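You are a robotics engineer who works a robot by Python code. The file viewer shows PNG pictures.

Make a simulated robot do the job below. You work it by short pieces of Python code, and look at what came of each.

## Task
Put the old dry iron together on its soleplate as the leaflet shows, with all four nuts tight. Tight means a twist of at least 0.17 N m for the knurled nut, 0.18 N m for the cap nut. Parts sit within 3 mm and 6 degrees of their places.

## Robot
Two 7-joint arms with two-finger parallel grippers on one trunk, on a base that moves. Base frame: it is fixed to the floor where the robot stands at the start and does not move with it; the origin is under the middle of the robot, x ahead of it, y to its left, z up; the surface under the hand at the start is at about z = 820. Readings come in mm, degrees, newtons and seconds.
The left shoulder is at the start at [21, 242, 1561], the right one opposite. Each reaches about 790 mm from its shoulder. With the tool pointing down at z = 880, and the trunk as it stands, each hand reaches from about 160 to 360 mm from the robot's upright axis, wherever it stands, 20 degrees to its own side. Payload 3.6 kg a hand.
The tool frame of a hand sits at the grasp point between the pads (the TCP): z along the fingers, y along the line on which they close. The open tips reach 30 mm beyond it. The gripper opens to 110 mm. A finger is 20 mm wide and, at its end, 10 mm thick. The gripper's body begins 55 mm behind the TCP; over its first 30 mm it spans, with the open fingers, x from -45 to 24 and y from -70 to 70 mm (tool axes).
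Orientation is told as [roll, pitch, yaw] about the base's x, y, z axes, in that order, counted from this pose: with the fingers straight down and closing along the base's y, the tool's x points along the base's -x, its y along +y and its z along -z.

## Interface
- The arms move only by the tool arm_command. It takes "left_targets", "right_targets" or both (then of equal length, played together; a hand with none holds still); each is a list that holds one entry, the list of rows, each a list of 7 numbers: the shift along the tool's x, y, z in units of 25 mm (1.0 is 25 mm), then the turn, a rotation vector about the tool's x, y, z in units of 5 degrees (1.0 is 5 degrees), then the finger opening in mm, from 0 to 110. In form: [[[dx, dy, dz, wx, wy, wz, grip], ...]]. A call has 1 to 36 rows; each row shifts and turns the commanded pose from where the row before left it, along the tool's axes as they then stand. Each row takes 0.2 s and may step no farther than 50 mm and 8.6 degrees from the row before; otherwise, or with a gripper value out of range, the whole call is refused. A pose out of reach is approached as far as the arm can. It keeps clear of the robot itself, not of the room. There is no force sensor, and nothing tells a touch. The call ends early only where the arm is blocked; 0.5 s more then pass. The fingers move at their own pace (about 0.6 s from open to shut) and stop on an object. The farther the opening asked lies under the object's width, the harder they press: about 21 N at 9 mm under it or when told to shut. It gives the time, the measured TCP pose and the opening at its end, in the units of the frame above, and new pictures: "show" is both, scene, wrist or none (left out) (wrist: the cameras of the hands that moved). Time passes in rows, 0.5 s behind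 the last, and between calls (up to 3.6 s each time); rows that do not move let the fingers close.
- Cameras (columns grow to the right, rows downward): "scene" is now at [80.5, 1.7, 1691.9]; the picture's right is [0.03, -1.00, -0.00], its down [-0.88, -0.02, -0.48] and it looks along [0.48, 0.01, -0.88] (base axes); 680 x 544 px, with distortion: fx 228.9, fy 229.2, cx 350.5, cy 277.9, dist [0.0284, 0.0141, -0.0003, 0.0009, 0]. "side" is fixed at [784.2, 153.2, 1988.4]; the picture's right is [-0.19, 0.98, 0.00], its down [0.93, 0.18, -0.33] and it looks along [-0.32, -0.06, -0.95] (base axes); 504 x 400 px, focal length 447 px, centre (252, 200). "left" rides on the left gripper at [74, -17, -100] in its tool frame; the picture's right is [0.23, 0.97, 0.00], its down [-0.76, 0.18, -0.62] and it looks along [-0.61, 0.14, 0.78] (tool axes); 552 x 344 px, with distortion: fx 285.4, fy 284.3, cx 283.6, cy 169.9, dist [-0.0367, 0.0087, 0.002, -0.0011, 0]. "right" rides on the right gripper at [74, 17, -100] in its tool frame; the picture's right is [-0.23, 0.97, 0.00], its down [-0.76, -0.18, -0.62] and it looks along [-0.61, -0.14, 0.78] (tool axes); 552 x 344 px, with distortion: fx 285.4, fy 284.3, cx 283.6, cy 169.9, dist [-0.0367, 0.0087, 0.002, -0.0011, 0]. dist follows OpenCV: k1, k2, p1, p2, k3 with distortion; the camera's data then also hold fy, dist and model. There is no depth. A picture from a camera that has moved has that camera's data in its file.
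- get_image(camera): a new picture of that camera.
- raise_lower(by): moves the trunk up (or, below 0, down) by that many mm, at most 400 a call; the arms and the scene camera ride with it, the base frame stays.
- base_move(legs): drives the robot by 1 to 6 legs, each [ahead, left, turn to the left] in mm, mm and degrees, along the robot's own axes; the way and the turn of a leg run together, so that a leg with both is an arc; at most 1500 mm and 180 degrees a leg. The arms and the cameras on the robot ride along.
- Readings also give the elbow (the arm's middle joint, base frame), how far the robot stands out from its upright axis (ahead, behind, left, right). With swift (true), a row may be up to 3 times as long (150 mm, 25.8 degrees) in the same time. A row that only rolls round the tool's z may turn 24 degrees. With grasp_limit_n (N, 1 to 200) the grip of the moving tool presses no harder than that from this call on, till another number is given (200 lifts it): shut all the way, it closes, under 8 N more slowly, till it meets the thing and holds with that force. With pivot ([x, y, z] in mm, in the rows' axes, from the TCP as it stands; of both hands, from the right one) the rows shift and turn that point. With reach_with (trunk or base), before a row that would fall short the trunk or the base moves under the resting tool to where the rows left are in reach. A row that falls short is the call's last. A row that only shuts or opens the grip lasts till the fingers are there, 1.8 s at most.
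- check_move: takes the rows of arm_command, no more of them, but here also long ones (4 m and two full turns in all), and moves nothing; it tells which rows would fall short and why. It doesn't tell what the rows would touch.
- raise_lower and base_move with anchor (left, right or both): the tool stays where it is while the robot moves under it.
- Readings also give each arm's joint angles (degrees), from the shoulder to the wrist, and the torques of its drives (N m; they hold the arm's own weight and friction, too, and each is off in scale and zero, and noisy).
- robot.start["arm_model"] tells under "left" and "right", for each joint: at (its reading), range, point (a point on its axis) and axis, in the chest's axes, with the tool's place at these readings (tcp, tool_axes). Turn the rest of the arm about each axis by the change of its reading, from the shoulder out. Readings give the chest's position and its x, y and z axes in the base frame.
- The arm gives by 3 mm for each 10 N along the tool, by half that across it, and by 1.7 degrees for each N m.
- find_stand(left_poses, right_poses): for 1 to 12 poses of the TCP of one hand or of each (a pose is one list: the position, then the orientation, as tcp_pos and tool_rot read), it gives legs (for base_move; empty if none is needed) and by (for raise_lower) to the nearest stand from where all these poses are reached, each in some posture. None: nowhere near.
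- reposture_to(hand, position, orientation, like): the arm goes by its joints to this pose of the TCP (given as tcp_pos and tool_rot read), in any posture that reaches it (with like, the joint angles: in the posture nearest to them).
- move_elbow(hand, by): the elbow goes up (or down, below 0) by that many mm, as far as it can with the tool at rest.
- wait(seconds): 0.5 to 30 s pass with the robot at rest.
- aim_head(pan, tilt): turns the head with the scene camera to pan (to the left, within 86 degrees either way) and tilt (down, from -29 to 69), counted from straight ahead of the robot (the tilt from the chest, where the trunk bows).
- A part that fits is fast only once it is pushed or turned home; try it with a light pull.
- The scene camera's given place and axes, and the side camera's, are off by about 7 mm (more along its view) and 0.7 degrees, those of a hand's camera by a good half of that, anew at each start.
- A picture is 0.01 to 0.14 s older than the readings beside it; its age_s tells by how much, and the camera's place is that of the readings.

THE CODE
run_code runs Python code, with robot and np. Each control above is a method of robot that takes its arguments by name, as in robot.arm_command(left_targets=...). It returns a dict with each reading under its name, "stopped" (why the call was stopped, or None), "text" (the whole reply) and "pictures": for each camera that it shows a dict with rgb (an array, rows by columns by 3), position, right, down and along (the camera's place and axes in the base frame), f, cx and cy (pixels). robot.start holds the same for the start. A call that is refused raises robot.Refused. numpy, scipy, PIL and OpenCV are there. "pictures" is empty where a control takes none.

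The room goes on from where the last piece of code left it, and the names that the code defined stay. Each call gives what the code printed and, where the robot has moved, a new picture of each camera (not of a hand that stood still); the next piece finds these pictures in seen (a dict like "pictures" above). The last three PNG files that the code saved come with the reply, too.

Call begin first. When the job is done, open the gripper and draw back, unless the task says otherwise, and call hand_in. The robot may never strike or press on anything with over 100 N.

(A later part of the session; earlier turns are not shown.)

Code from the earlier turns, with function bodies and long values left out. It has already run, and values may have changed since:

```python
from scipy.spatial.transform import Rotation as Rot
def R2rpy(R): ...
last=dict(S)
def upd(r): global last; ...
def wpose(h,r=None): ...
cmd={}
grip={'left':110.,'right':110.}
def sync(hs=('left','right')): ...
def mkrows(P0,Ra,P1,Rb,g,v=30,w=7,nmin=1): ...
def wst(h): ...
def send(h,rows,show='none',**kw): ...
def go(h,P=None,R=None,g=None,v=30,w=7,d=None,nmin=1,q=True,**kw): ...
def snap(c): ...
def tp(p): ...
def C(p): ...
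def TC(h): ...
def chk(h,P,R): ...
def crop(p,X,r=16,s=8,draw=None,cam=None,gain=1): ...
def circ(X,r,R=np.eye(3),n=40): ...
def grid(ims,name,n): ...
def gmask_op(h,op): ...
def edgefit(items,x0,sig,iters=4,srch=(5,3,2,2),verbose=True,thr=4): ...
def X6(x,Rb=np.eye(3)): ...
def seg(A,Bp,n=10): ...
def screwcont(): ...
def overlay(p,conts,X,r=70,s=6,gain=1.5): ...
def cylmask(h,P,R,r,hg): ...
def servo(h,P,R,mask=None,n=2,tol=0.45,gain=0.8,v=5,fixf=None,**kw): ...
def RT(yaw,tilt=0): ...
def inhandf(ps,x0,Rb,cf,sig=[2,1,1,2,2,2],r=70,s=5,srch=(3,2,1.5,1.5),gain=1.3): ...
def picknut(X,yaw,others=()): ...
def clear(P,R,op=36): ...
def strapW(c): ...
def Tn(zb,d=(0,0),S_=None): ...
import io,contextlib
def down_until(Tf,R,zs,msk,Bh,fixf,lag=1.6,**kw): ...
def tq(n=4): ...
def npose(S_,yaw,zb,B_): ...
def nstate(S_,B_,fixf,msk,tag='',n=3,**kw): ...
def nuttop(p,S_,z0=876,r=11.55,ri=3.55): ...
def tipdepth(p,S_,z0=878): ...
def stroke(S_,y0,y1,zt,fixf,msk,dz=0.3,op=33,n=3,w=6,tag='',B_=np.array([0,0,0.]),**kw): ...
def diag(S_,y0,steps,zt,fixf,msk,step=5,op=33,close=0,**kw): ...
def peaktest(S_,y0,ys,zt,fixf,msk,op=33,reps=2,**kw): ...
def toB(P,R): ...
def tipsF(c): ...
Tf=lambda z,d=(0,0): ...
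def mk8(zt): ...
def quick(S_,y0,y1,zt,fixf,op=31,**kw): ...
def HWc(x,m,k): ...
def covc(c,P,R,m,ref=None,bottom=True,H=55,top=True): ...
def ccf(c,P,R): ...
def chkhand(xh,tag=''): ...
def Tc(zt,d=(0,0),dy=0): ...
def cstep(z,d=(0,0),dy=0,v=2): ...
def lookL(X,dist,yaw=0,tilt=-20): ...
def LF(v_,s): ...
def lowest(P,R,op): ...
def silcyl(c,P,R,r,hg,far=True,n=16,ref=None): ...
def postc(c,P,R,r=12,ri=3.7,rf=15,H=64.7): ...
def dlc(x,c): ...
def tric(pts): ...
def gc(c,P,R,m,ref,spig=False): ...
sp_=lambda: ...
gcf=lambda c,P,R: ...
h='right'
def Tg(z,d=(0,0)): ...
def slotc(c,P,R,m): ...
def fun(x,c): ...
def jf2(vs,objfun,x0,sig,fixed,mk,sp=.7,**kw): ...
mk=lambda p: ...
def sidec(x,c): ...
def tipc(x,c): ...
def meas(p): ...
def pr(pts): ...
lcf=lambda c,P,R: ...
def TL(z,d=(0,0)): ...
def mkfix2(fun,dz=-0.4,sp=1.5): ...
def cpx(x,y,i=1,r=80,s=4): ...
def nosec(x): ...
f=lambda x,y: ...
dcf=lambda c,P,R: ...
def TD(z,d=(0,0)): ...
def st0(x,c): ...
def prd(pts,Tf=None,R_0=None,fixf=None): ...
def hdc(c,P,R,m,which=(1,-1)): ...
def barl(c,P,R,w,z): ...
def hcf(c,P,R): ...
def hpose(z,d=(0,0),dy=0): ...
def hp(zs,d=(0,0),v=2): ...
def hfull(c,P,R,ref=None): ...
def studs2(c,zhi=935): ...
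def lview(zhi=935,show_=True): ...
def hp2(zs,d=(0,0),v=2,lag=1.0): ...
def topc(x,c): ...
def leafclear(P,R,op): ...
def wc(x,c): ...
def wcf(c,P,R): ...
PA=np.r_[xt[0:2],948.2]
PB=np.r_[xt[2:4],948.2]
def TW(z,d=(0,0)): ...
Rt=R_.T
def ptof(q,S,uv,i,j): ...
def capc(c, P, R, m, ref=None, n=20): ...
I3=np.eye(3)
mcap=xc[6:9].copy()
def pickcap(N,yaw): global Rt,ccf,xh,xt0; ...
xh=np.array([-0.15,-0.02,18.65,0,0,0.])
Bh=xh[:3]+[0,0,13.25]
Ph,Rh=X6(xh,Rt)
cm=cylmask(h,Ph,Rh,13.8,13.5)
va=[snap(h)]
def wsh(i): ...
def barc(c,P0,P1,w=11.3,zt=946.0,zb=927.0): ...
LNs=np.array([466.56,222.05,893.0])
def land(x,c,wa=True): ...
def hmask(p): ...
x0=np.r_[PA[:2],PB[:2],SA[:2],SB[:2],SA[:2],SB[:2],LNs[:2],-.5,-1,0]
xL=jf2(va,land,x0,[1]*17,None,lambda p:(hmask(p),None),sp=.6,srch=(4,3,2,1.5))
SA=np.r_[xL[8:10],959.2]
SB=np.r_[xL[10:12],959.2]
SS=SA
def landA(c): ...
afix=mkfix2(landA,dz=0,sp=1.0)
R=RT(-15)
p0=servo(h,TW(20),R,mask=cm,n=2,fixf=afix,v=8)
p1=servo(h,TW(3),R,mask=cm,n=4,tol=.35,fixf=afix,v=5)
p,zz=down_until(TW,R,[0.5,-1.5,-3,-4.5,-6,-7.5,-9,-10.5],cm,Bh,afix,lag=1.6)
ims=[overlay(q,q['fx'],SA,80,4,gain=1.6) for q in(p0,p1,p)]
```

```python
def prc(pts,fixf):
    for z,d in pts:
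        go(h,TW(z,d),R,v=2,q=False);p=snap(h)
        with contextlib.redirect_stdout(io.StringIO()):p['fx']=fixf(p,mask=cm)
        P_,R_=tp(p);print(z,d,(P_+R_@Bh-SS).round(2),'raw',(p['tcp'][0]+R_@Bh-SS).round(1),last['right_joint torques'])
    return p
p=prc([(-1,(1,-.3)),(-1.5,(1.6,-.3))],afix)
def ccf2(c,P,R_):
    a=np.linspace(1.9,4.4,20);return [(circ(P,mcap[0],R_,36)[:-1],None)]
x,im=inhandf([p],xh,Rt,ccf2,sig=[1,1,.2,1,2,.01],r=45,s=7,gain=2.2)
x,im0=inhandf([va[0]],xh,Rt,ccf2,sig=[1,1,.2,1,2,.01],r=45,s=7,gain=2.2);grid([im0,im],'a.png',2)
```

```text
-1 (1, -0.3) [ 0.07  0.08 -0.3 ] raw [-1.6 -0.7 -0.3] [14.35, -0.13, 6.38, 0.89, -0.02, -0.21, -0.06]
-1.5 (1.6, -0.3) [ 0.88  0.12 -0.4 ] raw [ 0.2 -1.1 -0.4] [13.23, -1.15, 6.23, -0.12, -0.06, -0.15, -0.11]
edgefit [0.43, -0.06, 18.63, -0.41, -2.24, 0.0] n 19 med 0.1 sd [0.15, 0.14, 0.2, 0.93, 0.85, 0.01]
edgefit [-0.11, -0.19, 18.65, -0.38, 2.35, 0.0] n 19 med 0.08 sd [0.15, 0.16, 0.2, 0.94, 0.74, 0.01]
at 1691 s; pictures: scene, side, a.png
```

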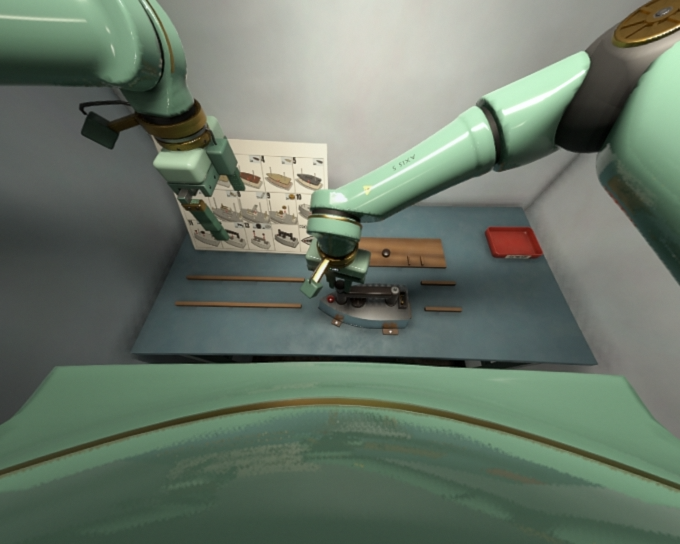

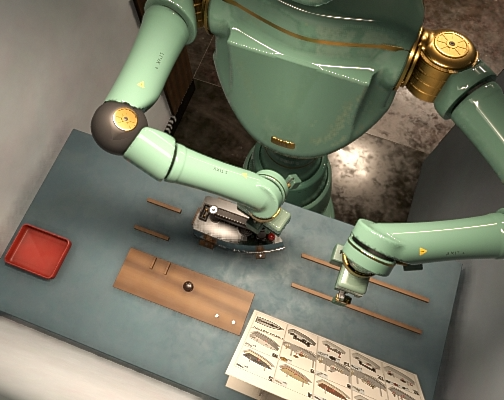

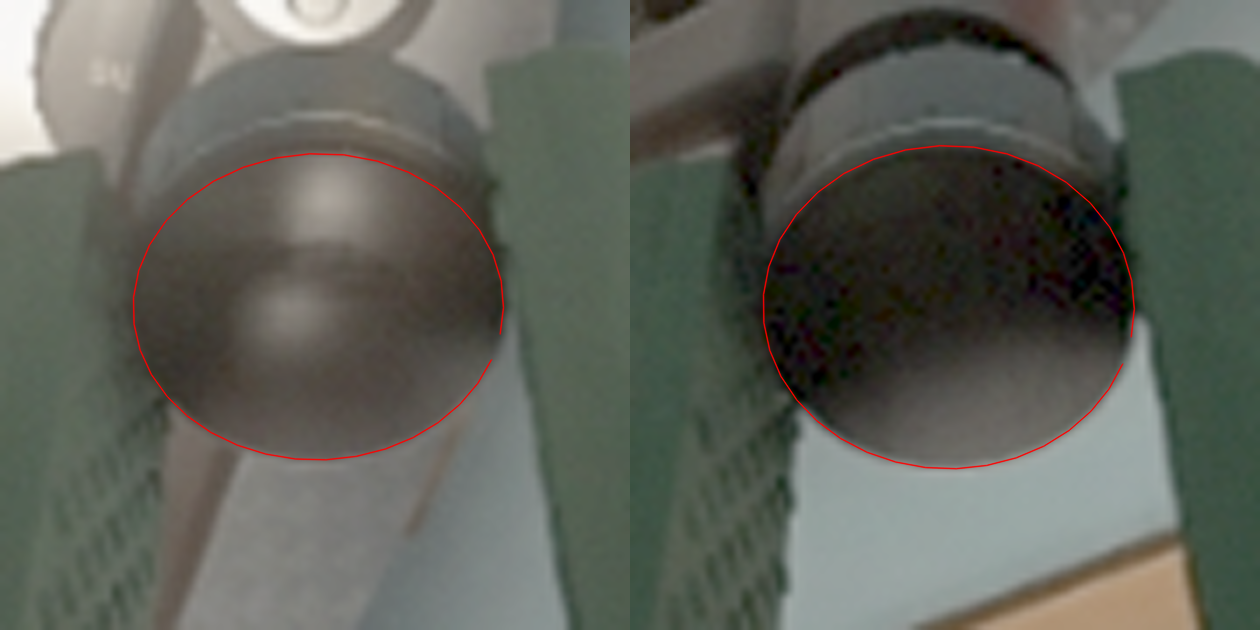

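```python
p=prc([(-1.3,(.3,.8)),(-1.3,(.3,1.8)),(-1.3,(.3,-.8)),(-1.3,(.3,-1.8))],afix)
```

```text
-1.3 (0.3, 0.8) [ 0.55  0.62 -0.9 ] raw [-0.  -0.9 -0.9] [13.46, -2.21, 6.66, 1.77, 0.26, -0.5, -0.07]
-1.3 (0.3, 1.8) [ 0.57  0.47 -0.9 ] raw [-0.2 -0.9 -0.9] [12.37, -2.78, 8.19, 1.04, 0.35, -0.83, -0.04]
-1.3 (0.3, -0.8) [ 0.04 -0.43 -0.5 ] raw [-0.7 -1.  -0.5] [14.33, -0.39, 6.27, 0.92, 0.09, -0.17, -0.11]
-1.3 (0.3, -1.8) [ 0.3  -0.89 -0.5 ] raw [ 0.6 -2.1 -0.5] [13.01, -0.03, 5.02, 0.95, 0.18, 0.06, -0.15]
at 1693 s; pictures: scene, side
```

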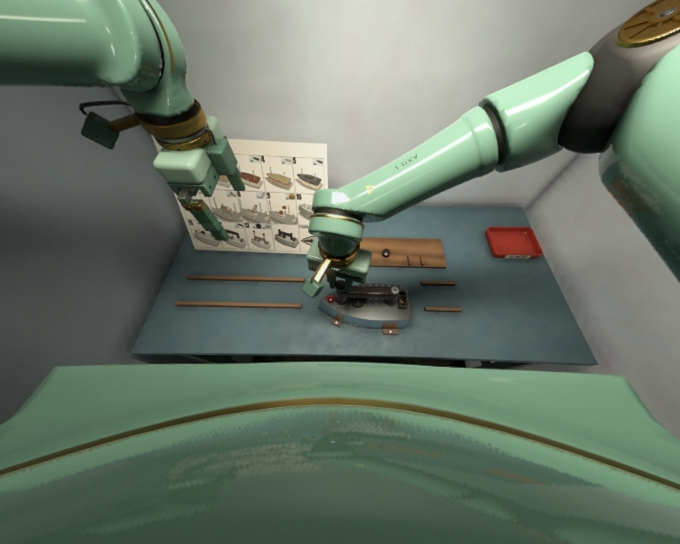

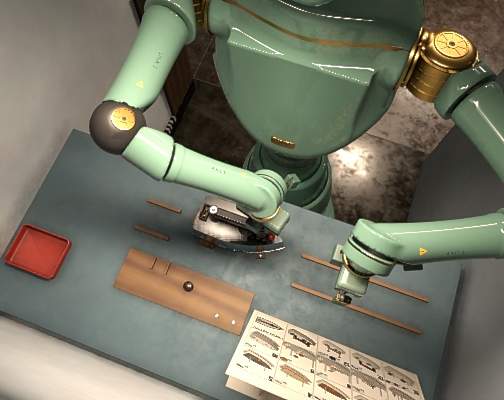

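```python
for z in(-1.5,-3,-4.5,-6,-7.5,-9,-10.5):
    p=prc([(z,(.3,-.1))],afix)
    if (tp(p)[0]+tp(p)[1]@Bh-SS)[2]-z>2.3:break
x,im=inhandf([p],xh,Rt,ccf2,sig=[1,1,.2,1,2,.01],r=45,s=7,gain=2.2);grid([im0,im],'a.png',2)
```

```text
-1.5 (0.3, -0.1) [ 0.46 -0.13 -2.2 ] raw [-1.5 -0.2 -2.2] [13.48, -1.45, 6.18, 0.36, 0.14, -0.2, -0.04]
-3 (0.3, -0.1) [ 0.35  0.21 -3.1 ] raw [-0.3 -0.7 -3.1] [12.94, -1.9, 5.81, 1.01, 0.08, -0.15, 0.0]
-4.5 (0.3, -0.1) [ 0.4   0.17 -4.1 ] raw [-0.4 -1.1 -4.1] [13.27, -1.92, 6.17, 1.04, 0.11, -0.23, -0.07]
-6 (0.3, -0.1) [ 0.8   0.14 -5.2 ] raw [ 0.9 -0.3 -5.2] [11.93, -1.91, 5.56, 0.53, 0.09, -0.28, -0.05]
-7.5 (0.3, -0.1) [ 0.85  0.06 -5.2 ] raw [ 0.9 -0.3 -5.2] [11.51, -1.8, 5.22, 0.66, 0.1, -0.29, -0.11]
-9 (0.3, -0.1) [ 0.88  0.08 -5.3 ] raw [ 1.  -0.3 -5.3] [10.14, -2.67, 4.06, 0.76, 0.18, -0.43, -0.05]
edgefit [1.12, 0.41, 18.64, 0.59, -7.6, 0.0] n 23 med 0.16 sd [0.14, 0.14, 0.2, 1.17, 0.97, 0.01]
at 1696 s; pictures: scene, right, side, a.png
```

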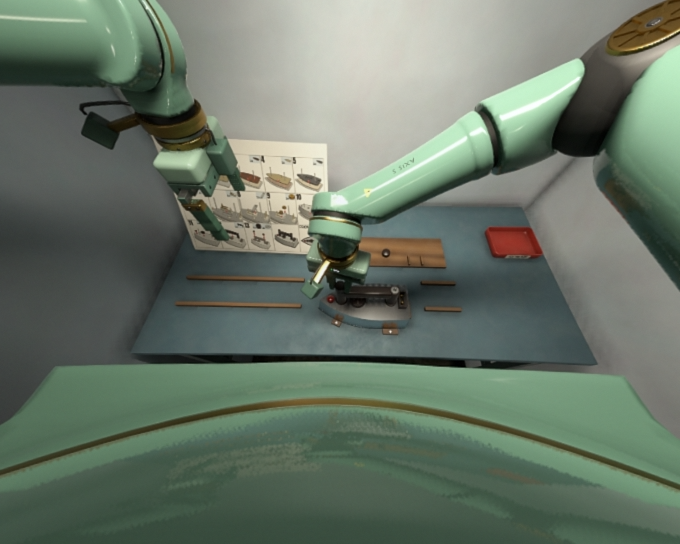

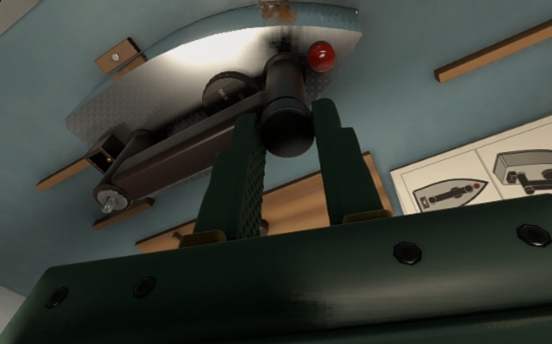

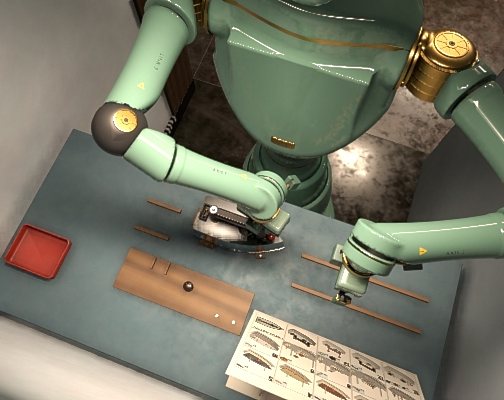

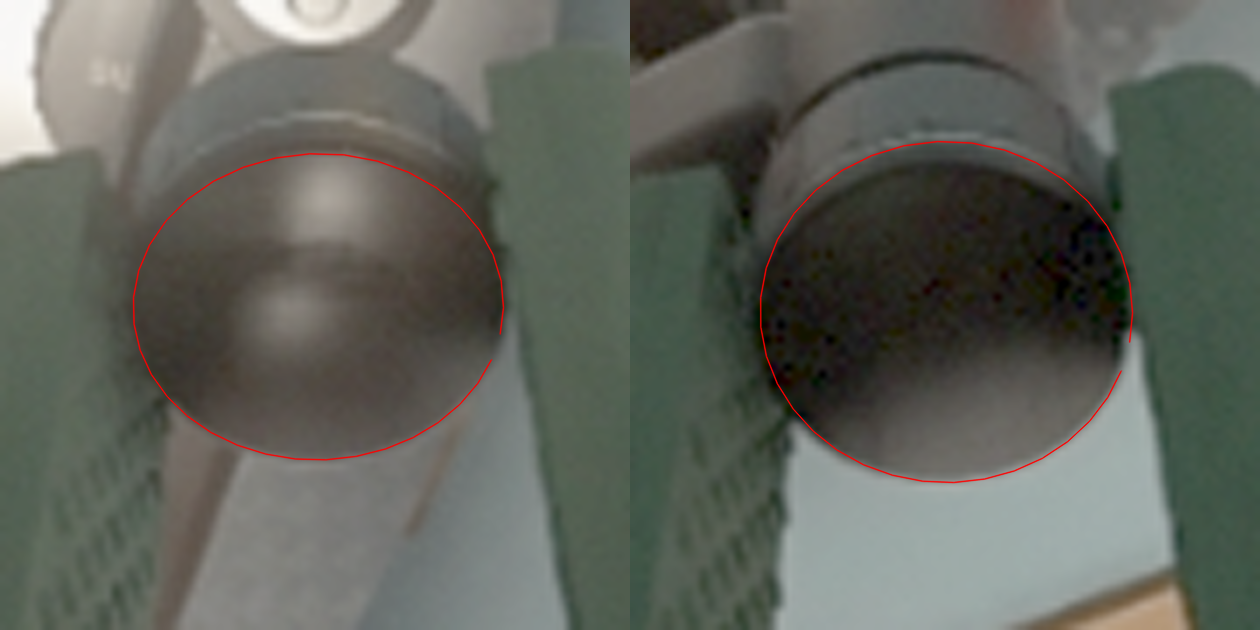

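```python
SS=SA+[.2,0,0]
go(h,*npose(SS,-15,-6.8,Bh),v=2,q=False)
ps=[nstate(SS,Bh,afix,cm,'start',n=2)]
for y,z in((-60,-6.9),(-105,-7.0),(-150,-7.1),(-195,-7.2),(-240,-7.3),(-285,-7.4)):
    go(h,*npose(SS,y,z,Bh),w=4,q=False);ps.append(nstate(SS,Bh,afix,cm,'',n=2))
ims=[crop(q,xh[:3],45,5,cam=TC(h),gain=2.2) for q in ps];grid(ims,'a.png',4)
```

```text
start yaw -15 nut [ 0.6  0.1 -5.2] drot [0.19, 0.09, 0.17] t7 -0.065 sd 0.015 op 24.9 q7 -84
 yaw -60 nut [ 0.4 -0.7 -5.3] drot [0.04, 0.06, 0.22] t7 -0.060 sd 0.080 op 24.9 q7 -42
 yaw -105 nut [ 0.1 -0.6 -5.5] drot [0.31, 0.19, 0.08] t7 -0.075 sd 0.015 op 24.9 q7 0
 yaw -150 nut [-0.4 -0.1 -5.6] drot [0.38, -0.19, -0.07] t7 -0.100 sd 0.030 op 24.9 q7 40
 yaw 165 nut [-0.3  0.2 -5.7] drot [0.27, 0.11, 0.33] t7 -0.085 sd 0.015 op 24.9 q7 79
 yaw 120 nut [-0.5 -0.4 -5.5] drot [0.2, -0.09, 0.18] t7 -0.080 sd 0.010 op 24.8 q7 120
 yaw 75 nut [-0.8  2.3 -5.6] drot [0.27, -0.26, 0.39] t7 -0.095 sd 0.005 op 24.8 q7 159
at 1720 s; pictures: scene, right, side, a.png
```

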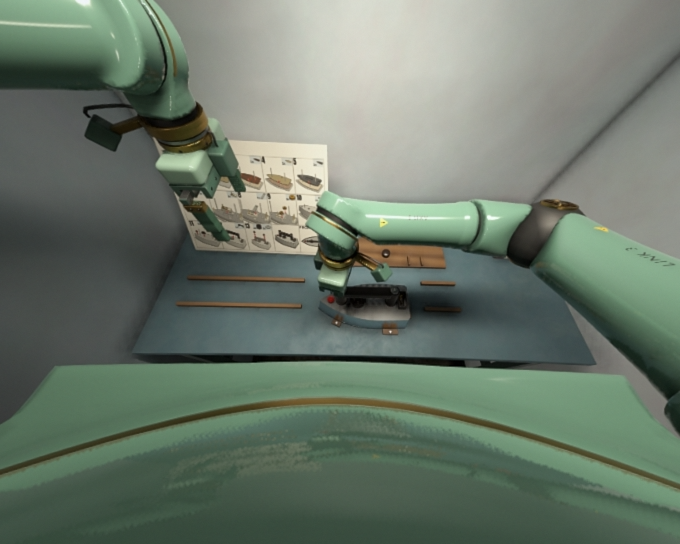

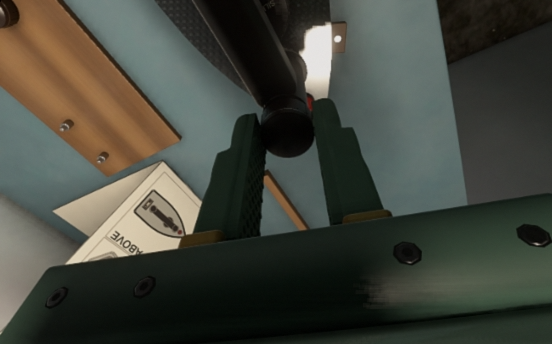

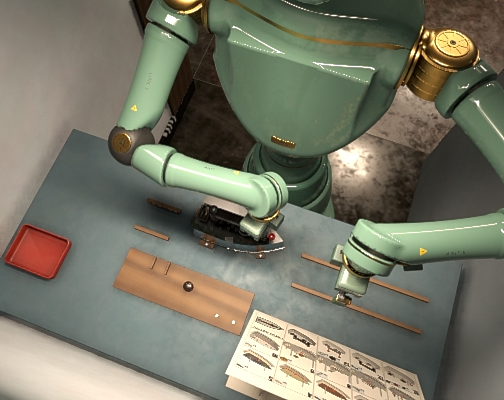

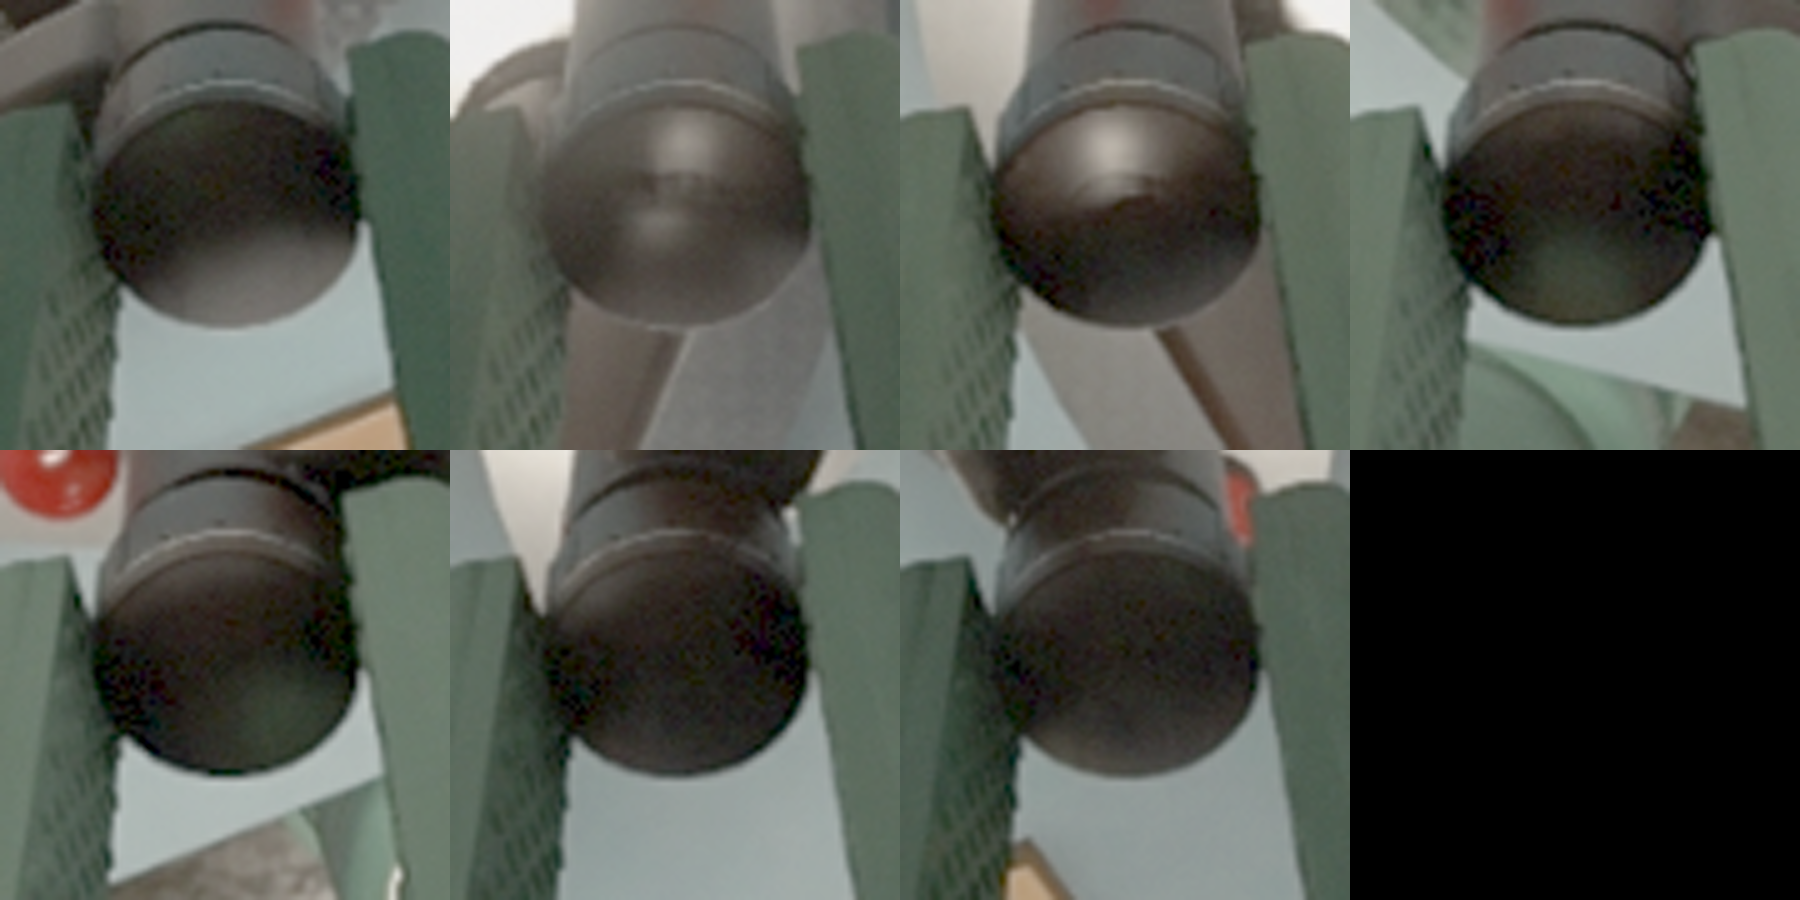

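```python
def turn(S_,y0,y1,z0,z1,w=8):
    n=int(np.ceil(abs(y1-y0)/150));rows=[];P0,R0=cmd[h]
    for i in range(1,n+1):
        P=np.r_[S_[:2],z0+(z1-z0)*i/n];R_=RT(y0+(y1-y0)*i/n);rows+=mkrows(P0,R0,P,R_,grip[h],30,w,1);P0,R0=P,R_
    send(h,rows);cmd[h]=(P0,R0)
def nutz(p,S_,z0):
    c=C(p);f=lambda x:[(circ(np.r_[S_[:2],x[0]],mcap[0],n=36)[:-1],None)]
    a0=np.arctan2(*(c['position']-S_)[1::-1]);a=a0+np.pi+np.linspace(-1.1,1.1,20)
    f=lambda x:[(np.r_[S_[:2],x[0]]+np.c_[mcap[0]*np.cos(a),mcap[0]*np.sin(a),0*a],None)]
    return edgefit([(p['rgb'],c,gmask_op(h,p['op']),f)],[z0],[2],verbose=False,srch=(4,2,1.5,1.5))[0]
def regrip(S_,ycur,y0,zt,fixf,op=35,nz=964):
    grip[h]=float(op);send(h,[[0,0,0,0,0,0,float(op)]]);turn(S_,ycur,y0,zt,zt)
    for k in range(3):
        p0=snap(h);P_,R_=tp(p0);m=cylmask(h,R_.T@(np.r_[S_[:2],nz+1]-P_),R_.T,14.2,15)
        with contextlib.redirect_stdout(io.StringIO()):p0['fx']=fixf(p0,mask=m)
        e=tp(p0)[0]-cmd[h][0];er=Rot.from_matrix(tp(p0)[1]@cmd[h][1].T).as_rotvec()
        if np.abs(e[:2]).max()<0.55 and abs(e[2])<1.0 or k==2:break
        P,R_=cmd[h];cmd[h]=(P+0.7*e,Rot.from_rotvec(.5*er).as_matrix()@R_);go(h,P,R_,q=False)
    z=nutz(p0,S_,nz)
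    grip[h]=0.;send(h,[[0,0,0,0,0,0,0.]]);return p0,e,z
def stroke(S_,ycur,y0,y1,zt,fixf,nz,nseg=3):
    p0,e,z=regrip(S_,ycur,y0,zt,fixf,nz=nz);o=[last[h+'_opening']];t=[last[h+'_joint torques'][6]];zz=[wpose(h)[0][2]]
    ys=np.linspace(y0,y1,nseg+1);dz=(y1-y0)/360
    for i in range(nseg):
        turn(S_,ys[i],ys[i+1],zt+dz*i/nseg,zt+dz*(i+1)/nseg,w=6);o.append(last[h+'_opening']);t.append(last[h+'_joint torques'][6]);zz.append(wpose(h)[0][2])
    print('e',e.round(1),'nut bottom above seat %.2f'%(z-13.25-949.7),'op',o,'t7',t,'z',np.round(zz,1))
    return p0,snap(h),z
ycur=-285;nz=966.8;qs=[]
for k in range(3):
    p0,p1,nz=stroke(SA,ycur,-15,-285,981.8,afix,nz-.7);qs+=[p0]
ims=[crop(q,np.r_[SA[:2],960],50,6,gain=2.2) for q in qs];grid(ims,'a.png',3)
```

```text
e [-0.3  0.2  0.3] nut bottom above seat 4.19 op [24.8, 24.8, 24.9, 24.8] t7 [-0.13, -0.01, 0.0, -0.04] z [981.9 980.6 980.4 980.4]
e [-0.2 -0.1 -0.6] nut bottom above seat 3.09 op [24.7, 24.6, 24.6, 24.6] t7 [-0.05, -0.17, 0.02, 0.03] z [981.4 981.4 981.4 980.3]
e [-0.  -0.4  0.3] nut bottom above seat 2.60 op [24.9, 24.9, 24.9, 24.5] t7 [-0.08, -0.01, -0.02, -0.05] z [982.  982.  981.8 981.2]
at 1777 s; pictures: scene, right, side, a.png
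```

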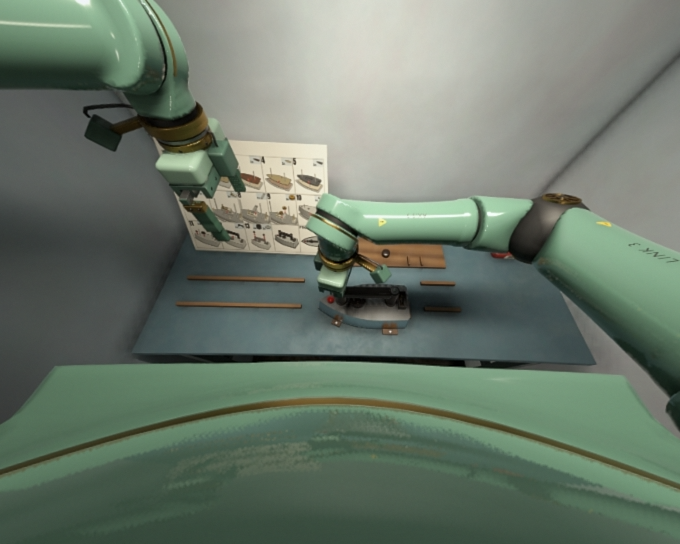

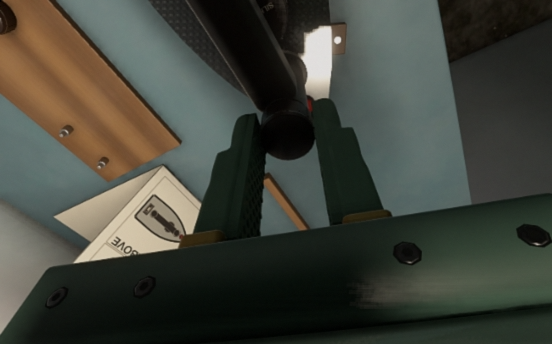

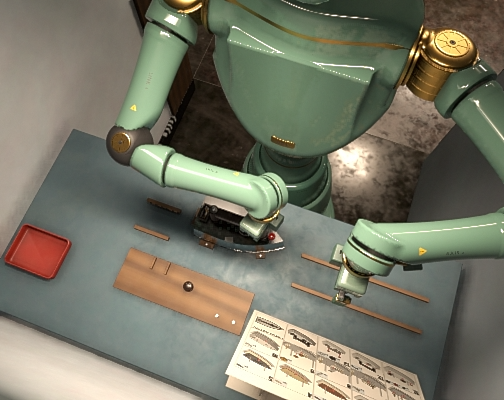

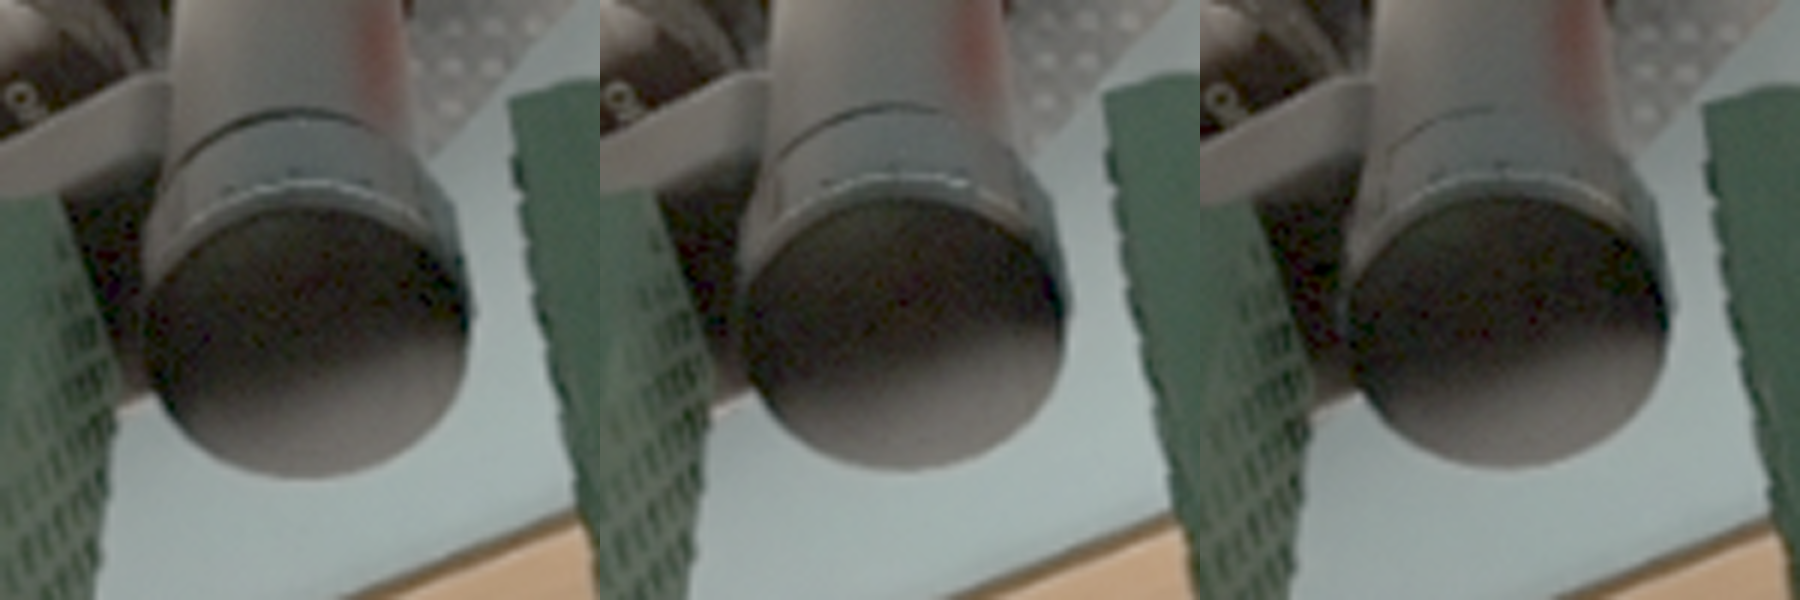

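```python
def stroke2(S_,ycur,y0,y1,zt,fixf,nz,step=30,thr=0.14):
    p0,e,z=regrip(S_,ycur,y0,zt,fixf,nz=nz);o=[last[h+'_opening']];t=[last[h+'_joint torques'][6]];y=y0;hit=False
    while y>y1+1e-6:
        yn=max(y-step,y1);turn(S_,y,yn,zt+(y-y0)/360,zt+(yn-y0)/360,w=5);y=yn;o.append(last[h+'_opening']);t.append(last[h+'_joint torques'][6])
        if t[-1]>thr:hit=True;break
    print('e',e.round(1),'above seat %.2f'%(z-13.25-949.7),'end yaw',y,'op',o,'t7',t)
    return p0,z,y,hit
qs=[]
for k in range(4):
    p0,nz,ycur,hit=stroke2(SA,ycur,-15,-285,981.8,afix,nz-.7);qs.append(p0)
    if hit:break
t,s=tq(8);print(t,s)
ims=[crop(q,np.r_[SA[:2],960],50,4,gain=2.2) for q in qs+[snap(h)]];grid(ims,'a.png',5)
```

```text
e [-0.4 -0.   0.8] above seat 1.88 end yaw -285 op [24.7, 24.7, 24.7, 24.7, 24.7, 24.7, 24.7, 24.7, 24.7, 24.7] t7 [0.05, -0.1, -0.1, -0.05, -0.06, -0.02, -0.07, -0.02, -0.13, -0.06]
e [-0.9  0.3 -0.4] above seat 0.55 end yaw -105 op [25.1, 24.8, 24.8, 24.8] t7 [-0.07, -0.01, 0.09, 0.18]
[12.36 -2.24  5.83  2.91  1.03  0.41 -0.03] [0.35 0.43 0.19 0.24 0.07 0.08 0.06]
at 1818 s; pictures: scene, right, side, a.png
```

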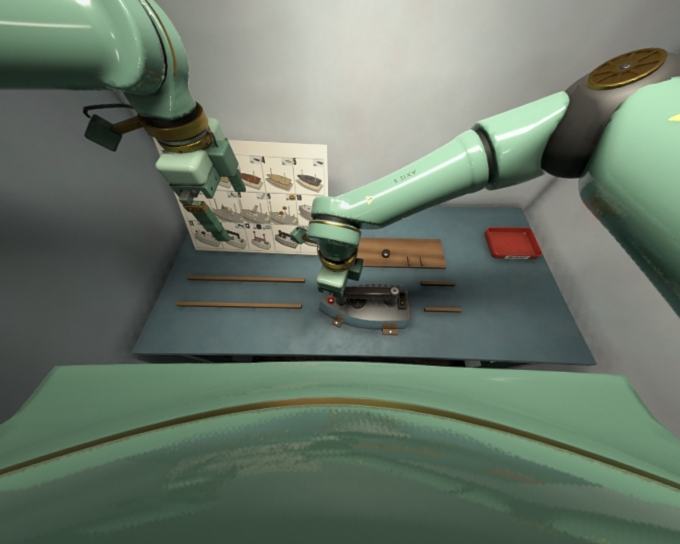

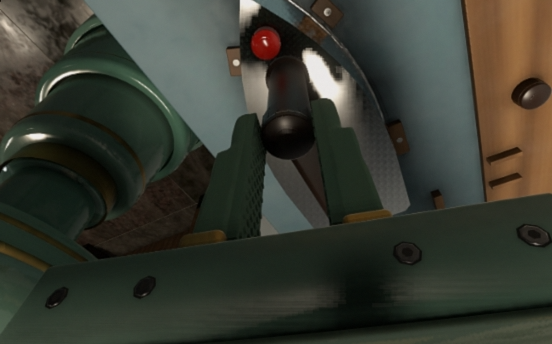

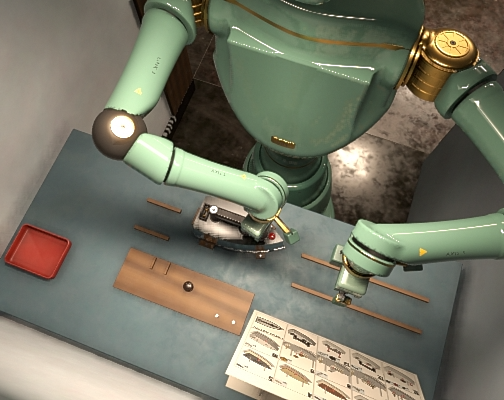

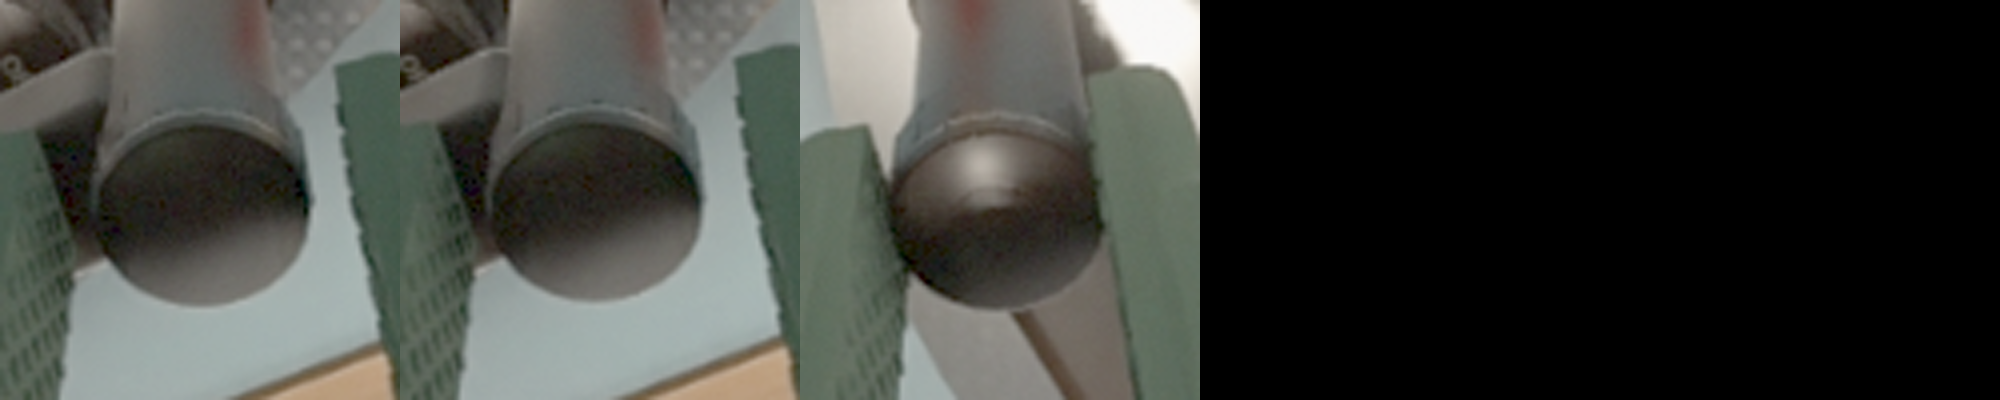

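```python
def tighten(S_,ycur,y0,n,zt,fixf,nz,step=5):
    p0,e,z=regrip(S_,ycur,y0,zt,fixf,nz=nz);o=[last[h+'_opening']];t=[last[h+'_joint torques'][6]];t5=[];lag=[];y=y0;ps=[snap(h)]
    for i in range(n):
        turn(S_,y,y-step,zt,zt,w=5);y-=step;o.append(last[h+'_opening']);t.append(last[h+'_joint torques'][6]);t5.append(last[h+'_joint torques'][4])
        lag.append(round(float(np.degrees(Rot.from_matrix(wpose(h)[1]@cmd[h][1].T).as_rotvec())[2]),1));ps.append(snap(h))
    print('e',e.round(1),'above seat %.2f'%(z-13.25-949.7),'\n op',o,'\n t7',t,'mean %.3f'%np.mean(t[2:]),'\n lag',lag,'t5',t5[-1])
    return ps,z,y
ps,nz,ycur=tighten(SA,ycur,-120,14,981.8,afix,nz)
ims=[crop(q,[0,0,20],32,6,cam=TC(h),gain=2.2) for q in ps];grid(ims,'a.png',5)
```

```text
e [-0.3 -0.5 -0.6] above seat -0.40 
 op [25.2, 25.2, 25.2, 24.9, 24.5, 24.9, 25.0, 24.9, 25.2, 25.5, 25.1, 24.6, 24.6, 24.7, 24.7] 
 t7 [-0.13, 0.1, 0.08, 0.18, 0.26, 0.23, 0.12, 0.19, 0.16, 0.12, 0.08, 0.11, 0.15, 0.27, 0.18] mean 0.164 
 lag [0.4, 0.6, 0.6, 0.6, 0.8, 0.4, 0.7, 0.6, 0.4, 0.4, 0.5, 0.6, 0.6, 0.3] t5 -0.13
at 1829 s; pictures: scene, right, side, a.png
```

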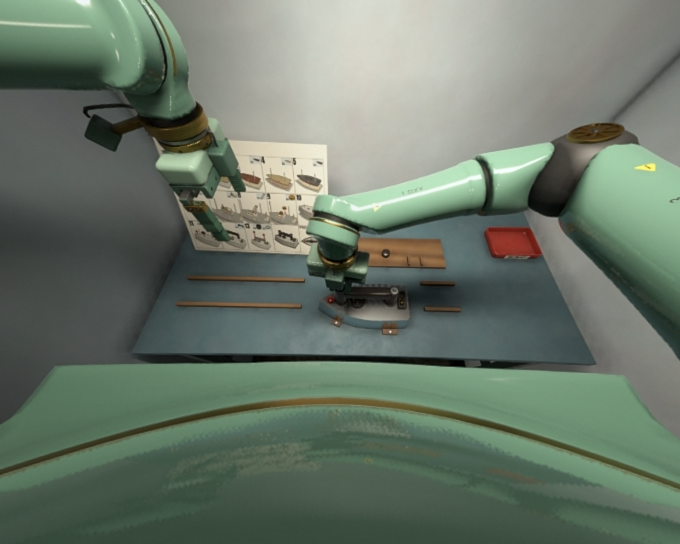

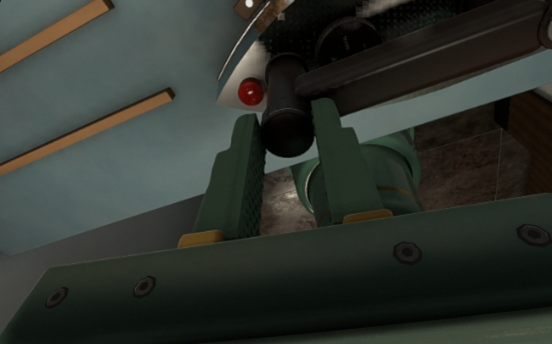

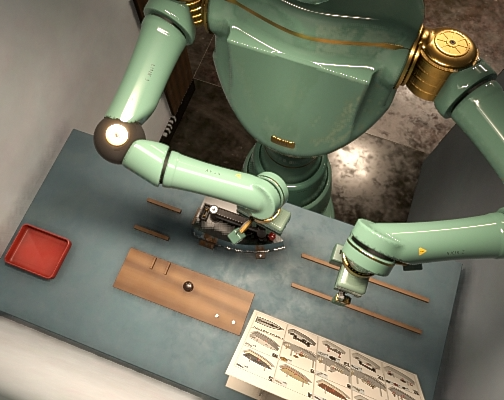

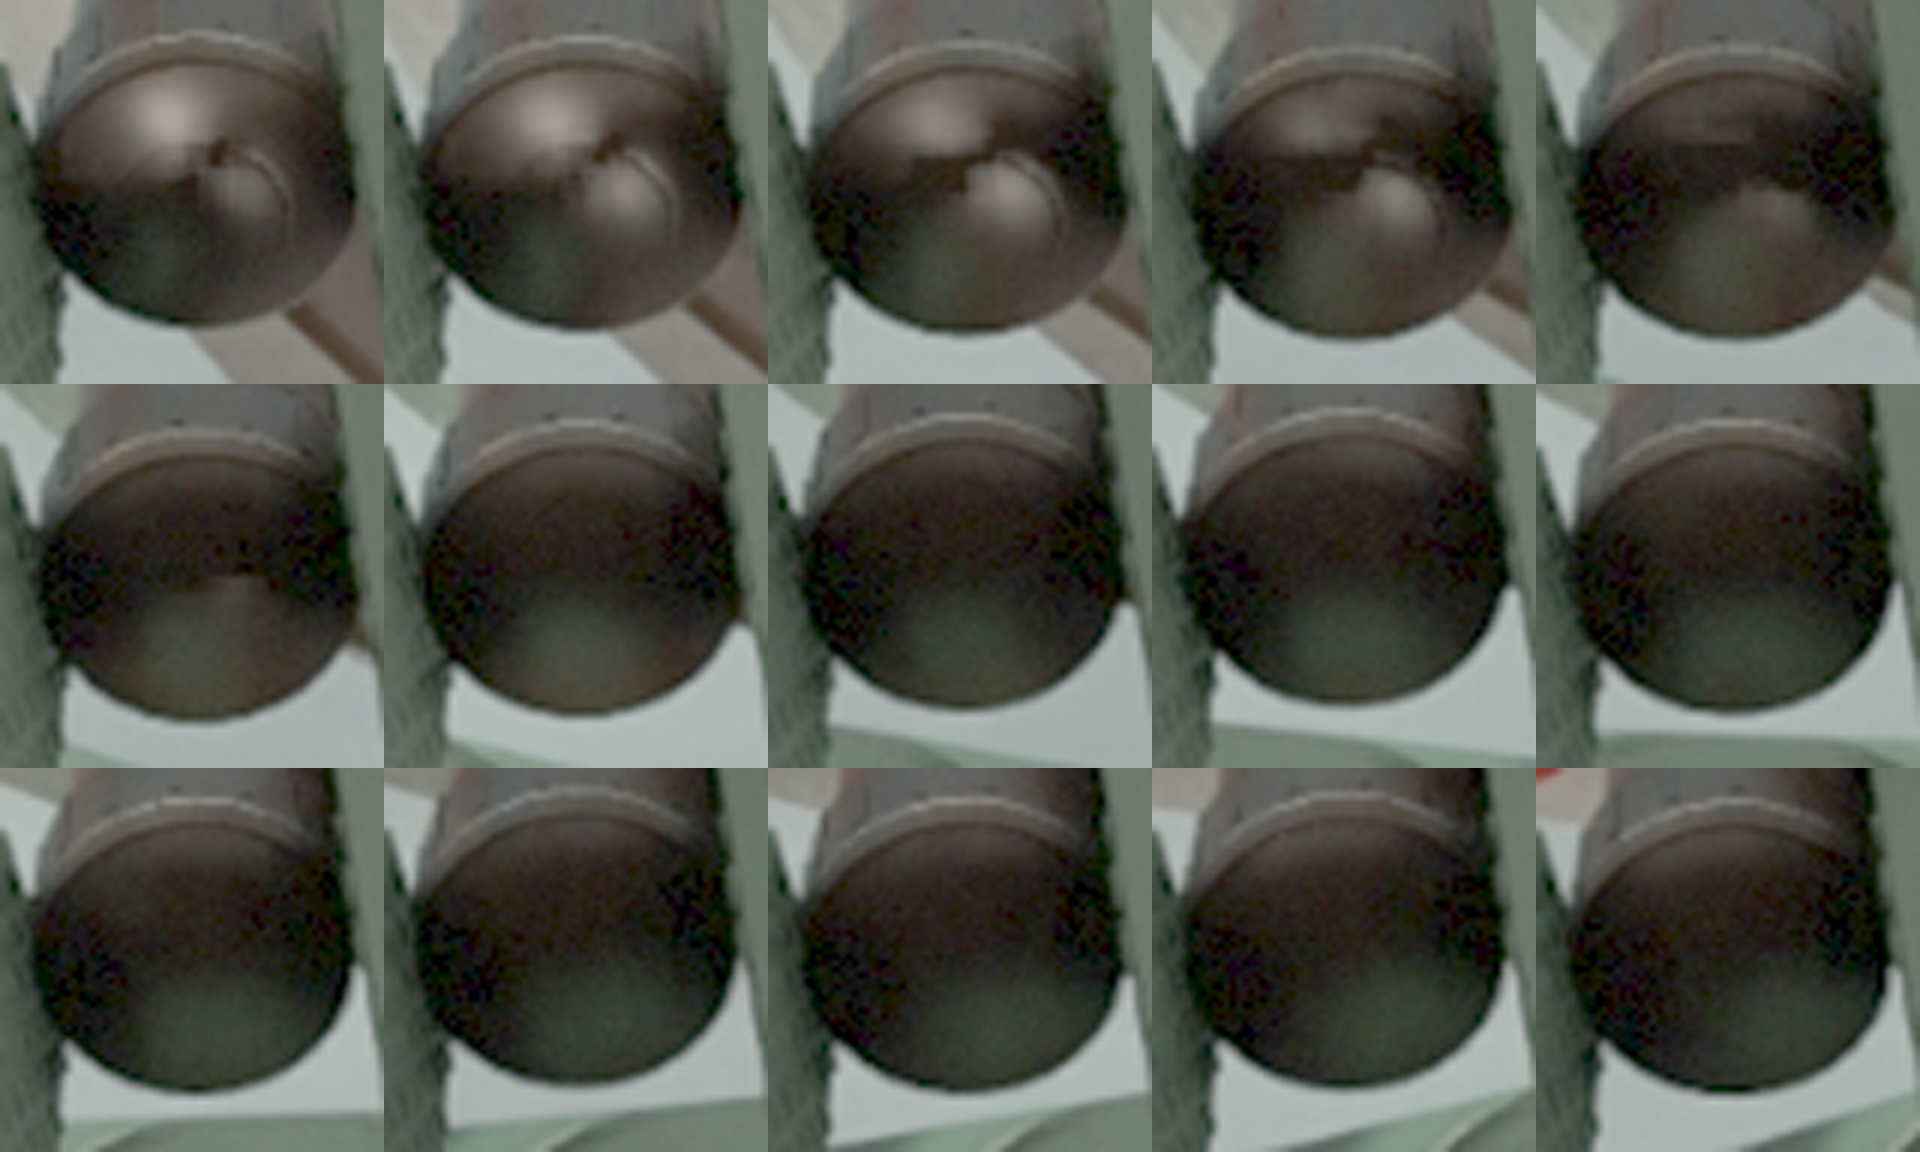

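```python
p0,e,z=regrip(SA,ycur,-30,981.8,afix,nz=nz);turn(SA,-30,-200,981.8,981.8,w=5);print(last['right_joint torques'],last['right_opening']);ycur=-200
ps,nz,ycur=tighten(SA,ycur,-100,20,981.8,afix,nz)
ims=[crop(q,[2,0,22],30,6,cam=TC(h),gain=2.0) for q in ps[:15]];grid(ims,'a.png',5)
```

```text
[13.0, -0.08, 6.25, 0.91, -0.25, 0.41, 0.11] 25.4
e [ 0.  -0.5  0.4] above seat 0.21 
 op [24.7, 24.8, 25.3, 25.4, 25.3, 25.2, 24.9, 25.0, 25.0, 25.1, 25.1, 25.0, 25.0, 25.0, 25.1, 25.0, 25.1, 25.1, 24.9, 24.6, 24.8] 
 t7 [-0.09, 0.14, 0.1, 0.09, 0.08, 0.04, 0.08, 0.2, 0.19, 0.15, -0.02, 0.14, 0.1, 0.24, 0.21, 0.14, 0.14, 0.08, 0.04, 0.12, 0.14] mean 0.119 
 lag [0.2, 0.2, 0.4, 0.0, 0.1, 0.2, 0.3, 0.4, 0.3, 0.0, 0.2, 0.2, 0.5, 0.3, 0.2, 0.3, 0.2, -0.1, -0.0, 0.5] t5 -0.28
at 1859 s; pictures: scene, right, side, a.png
```

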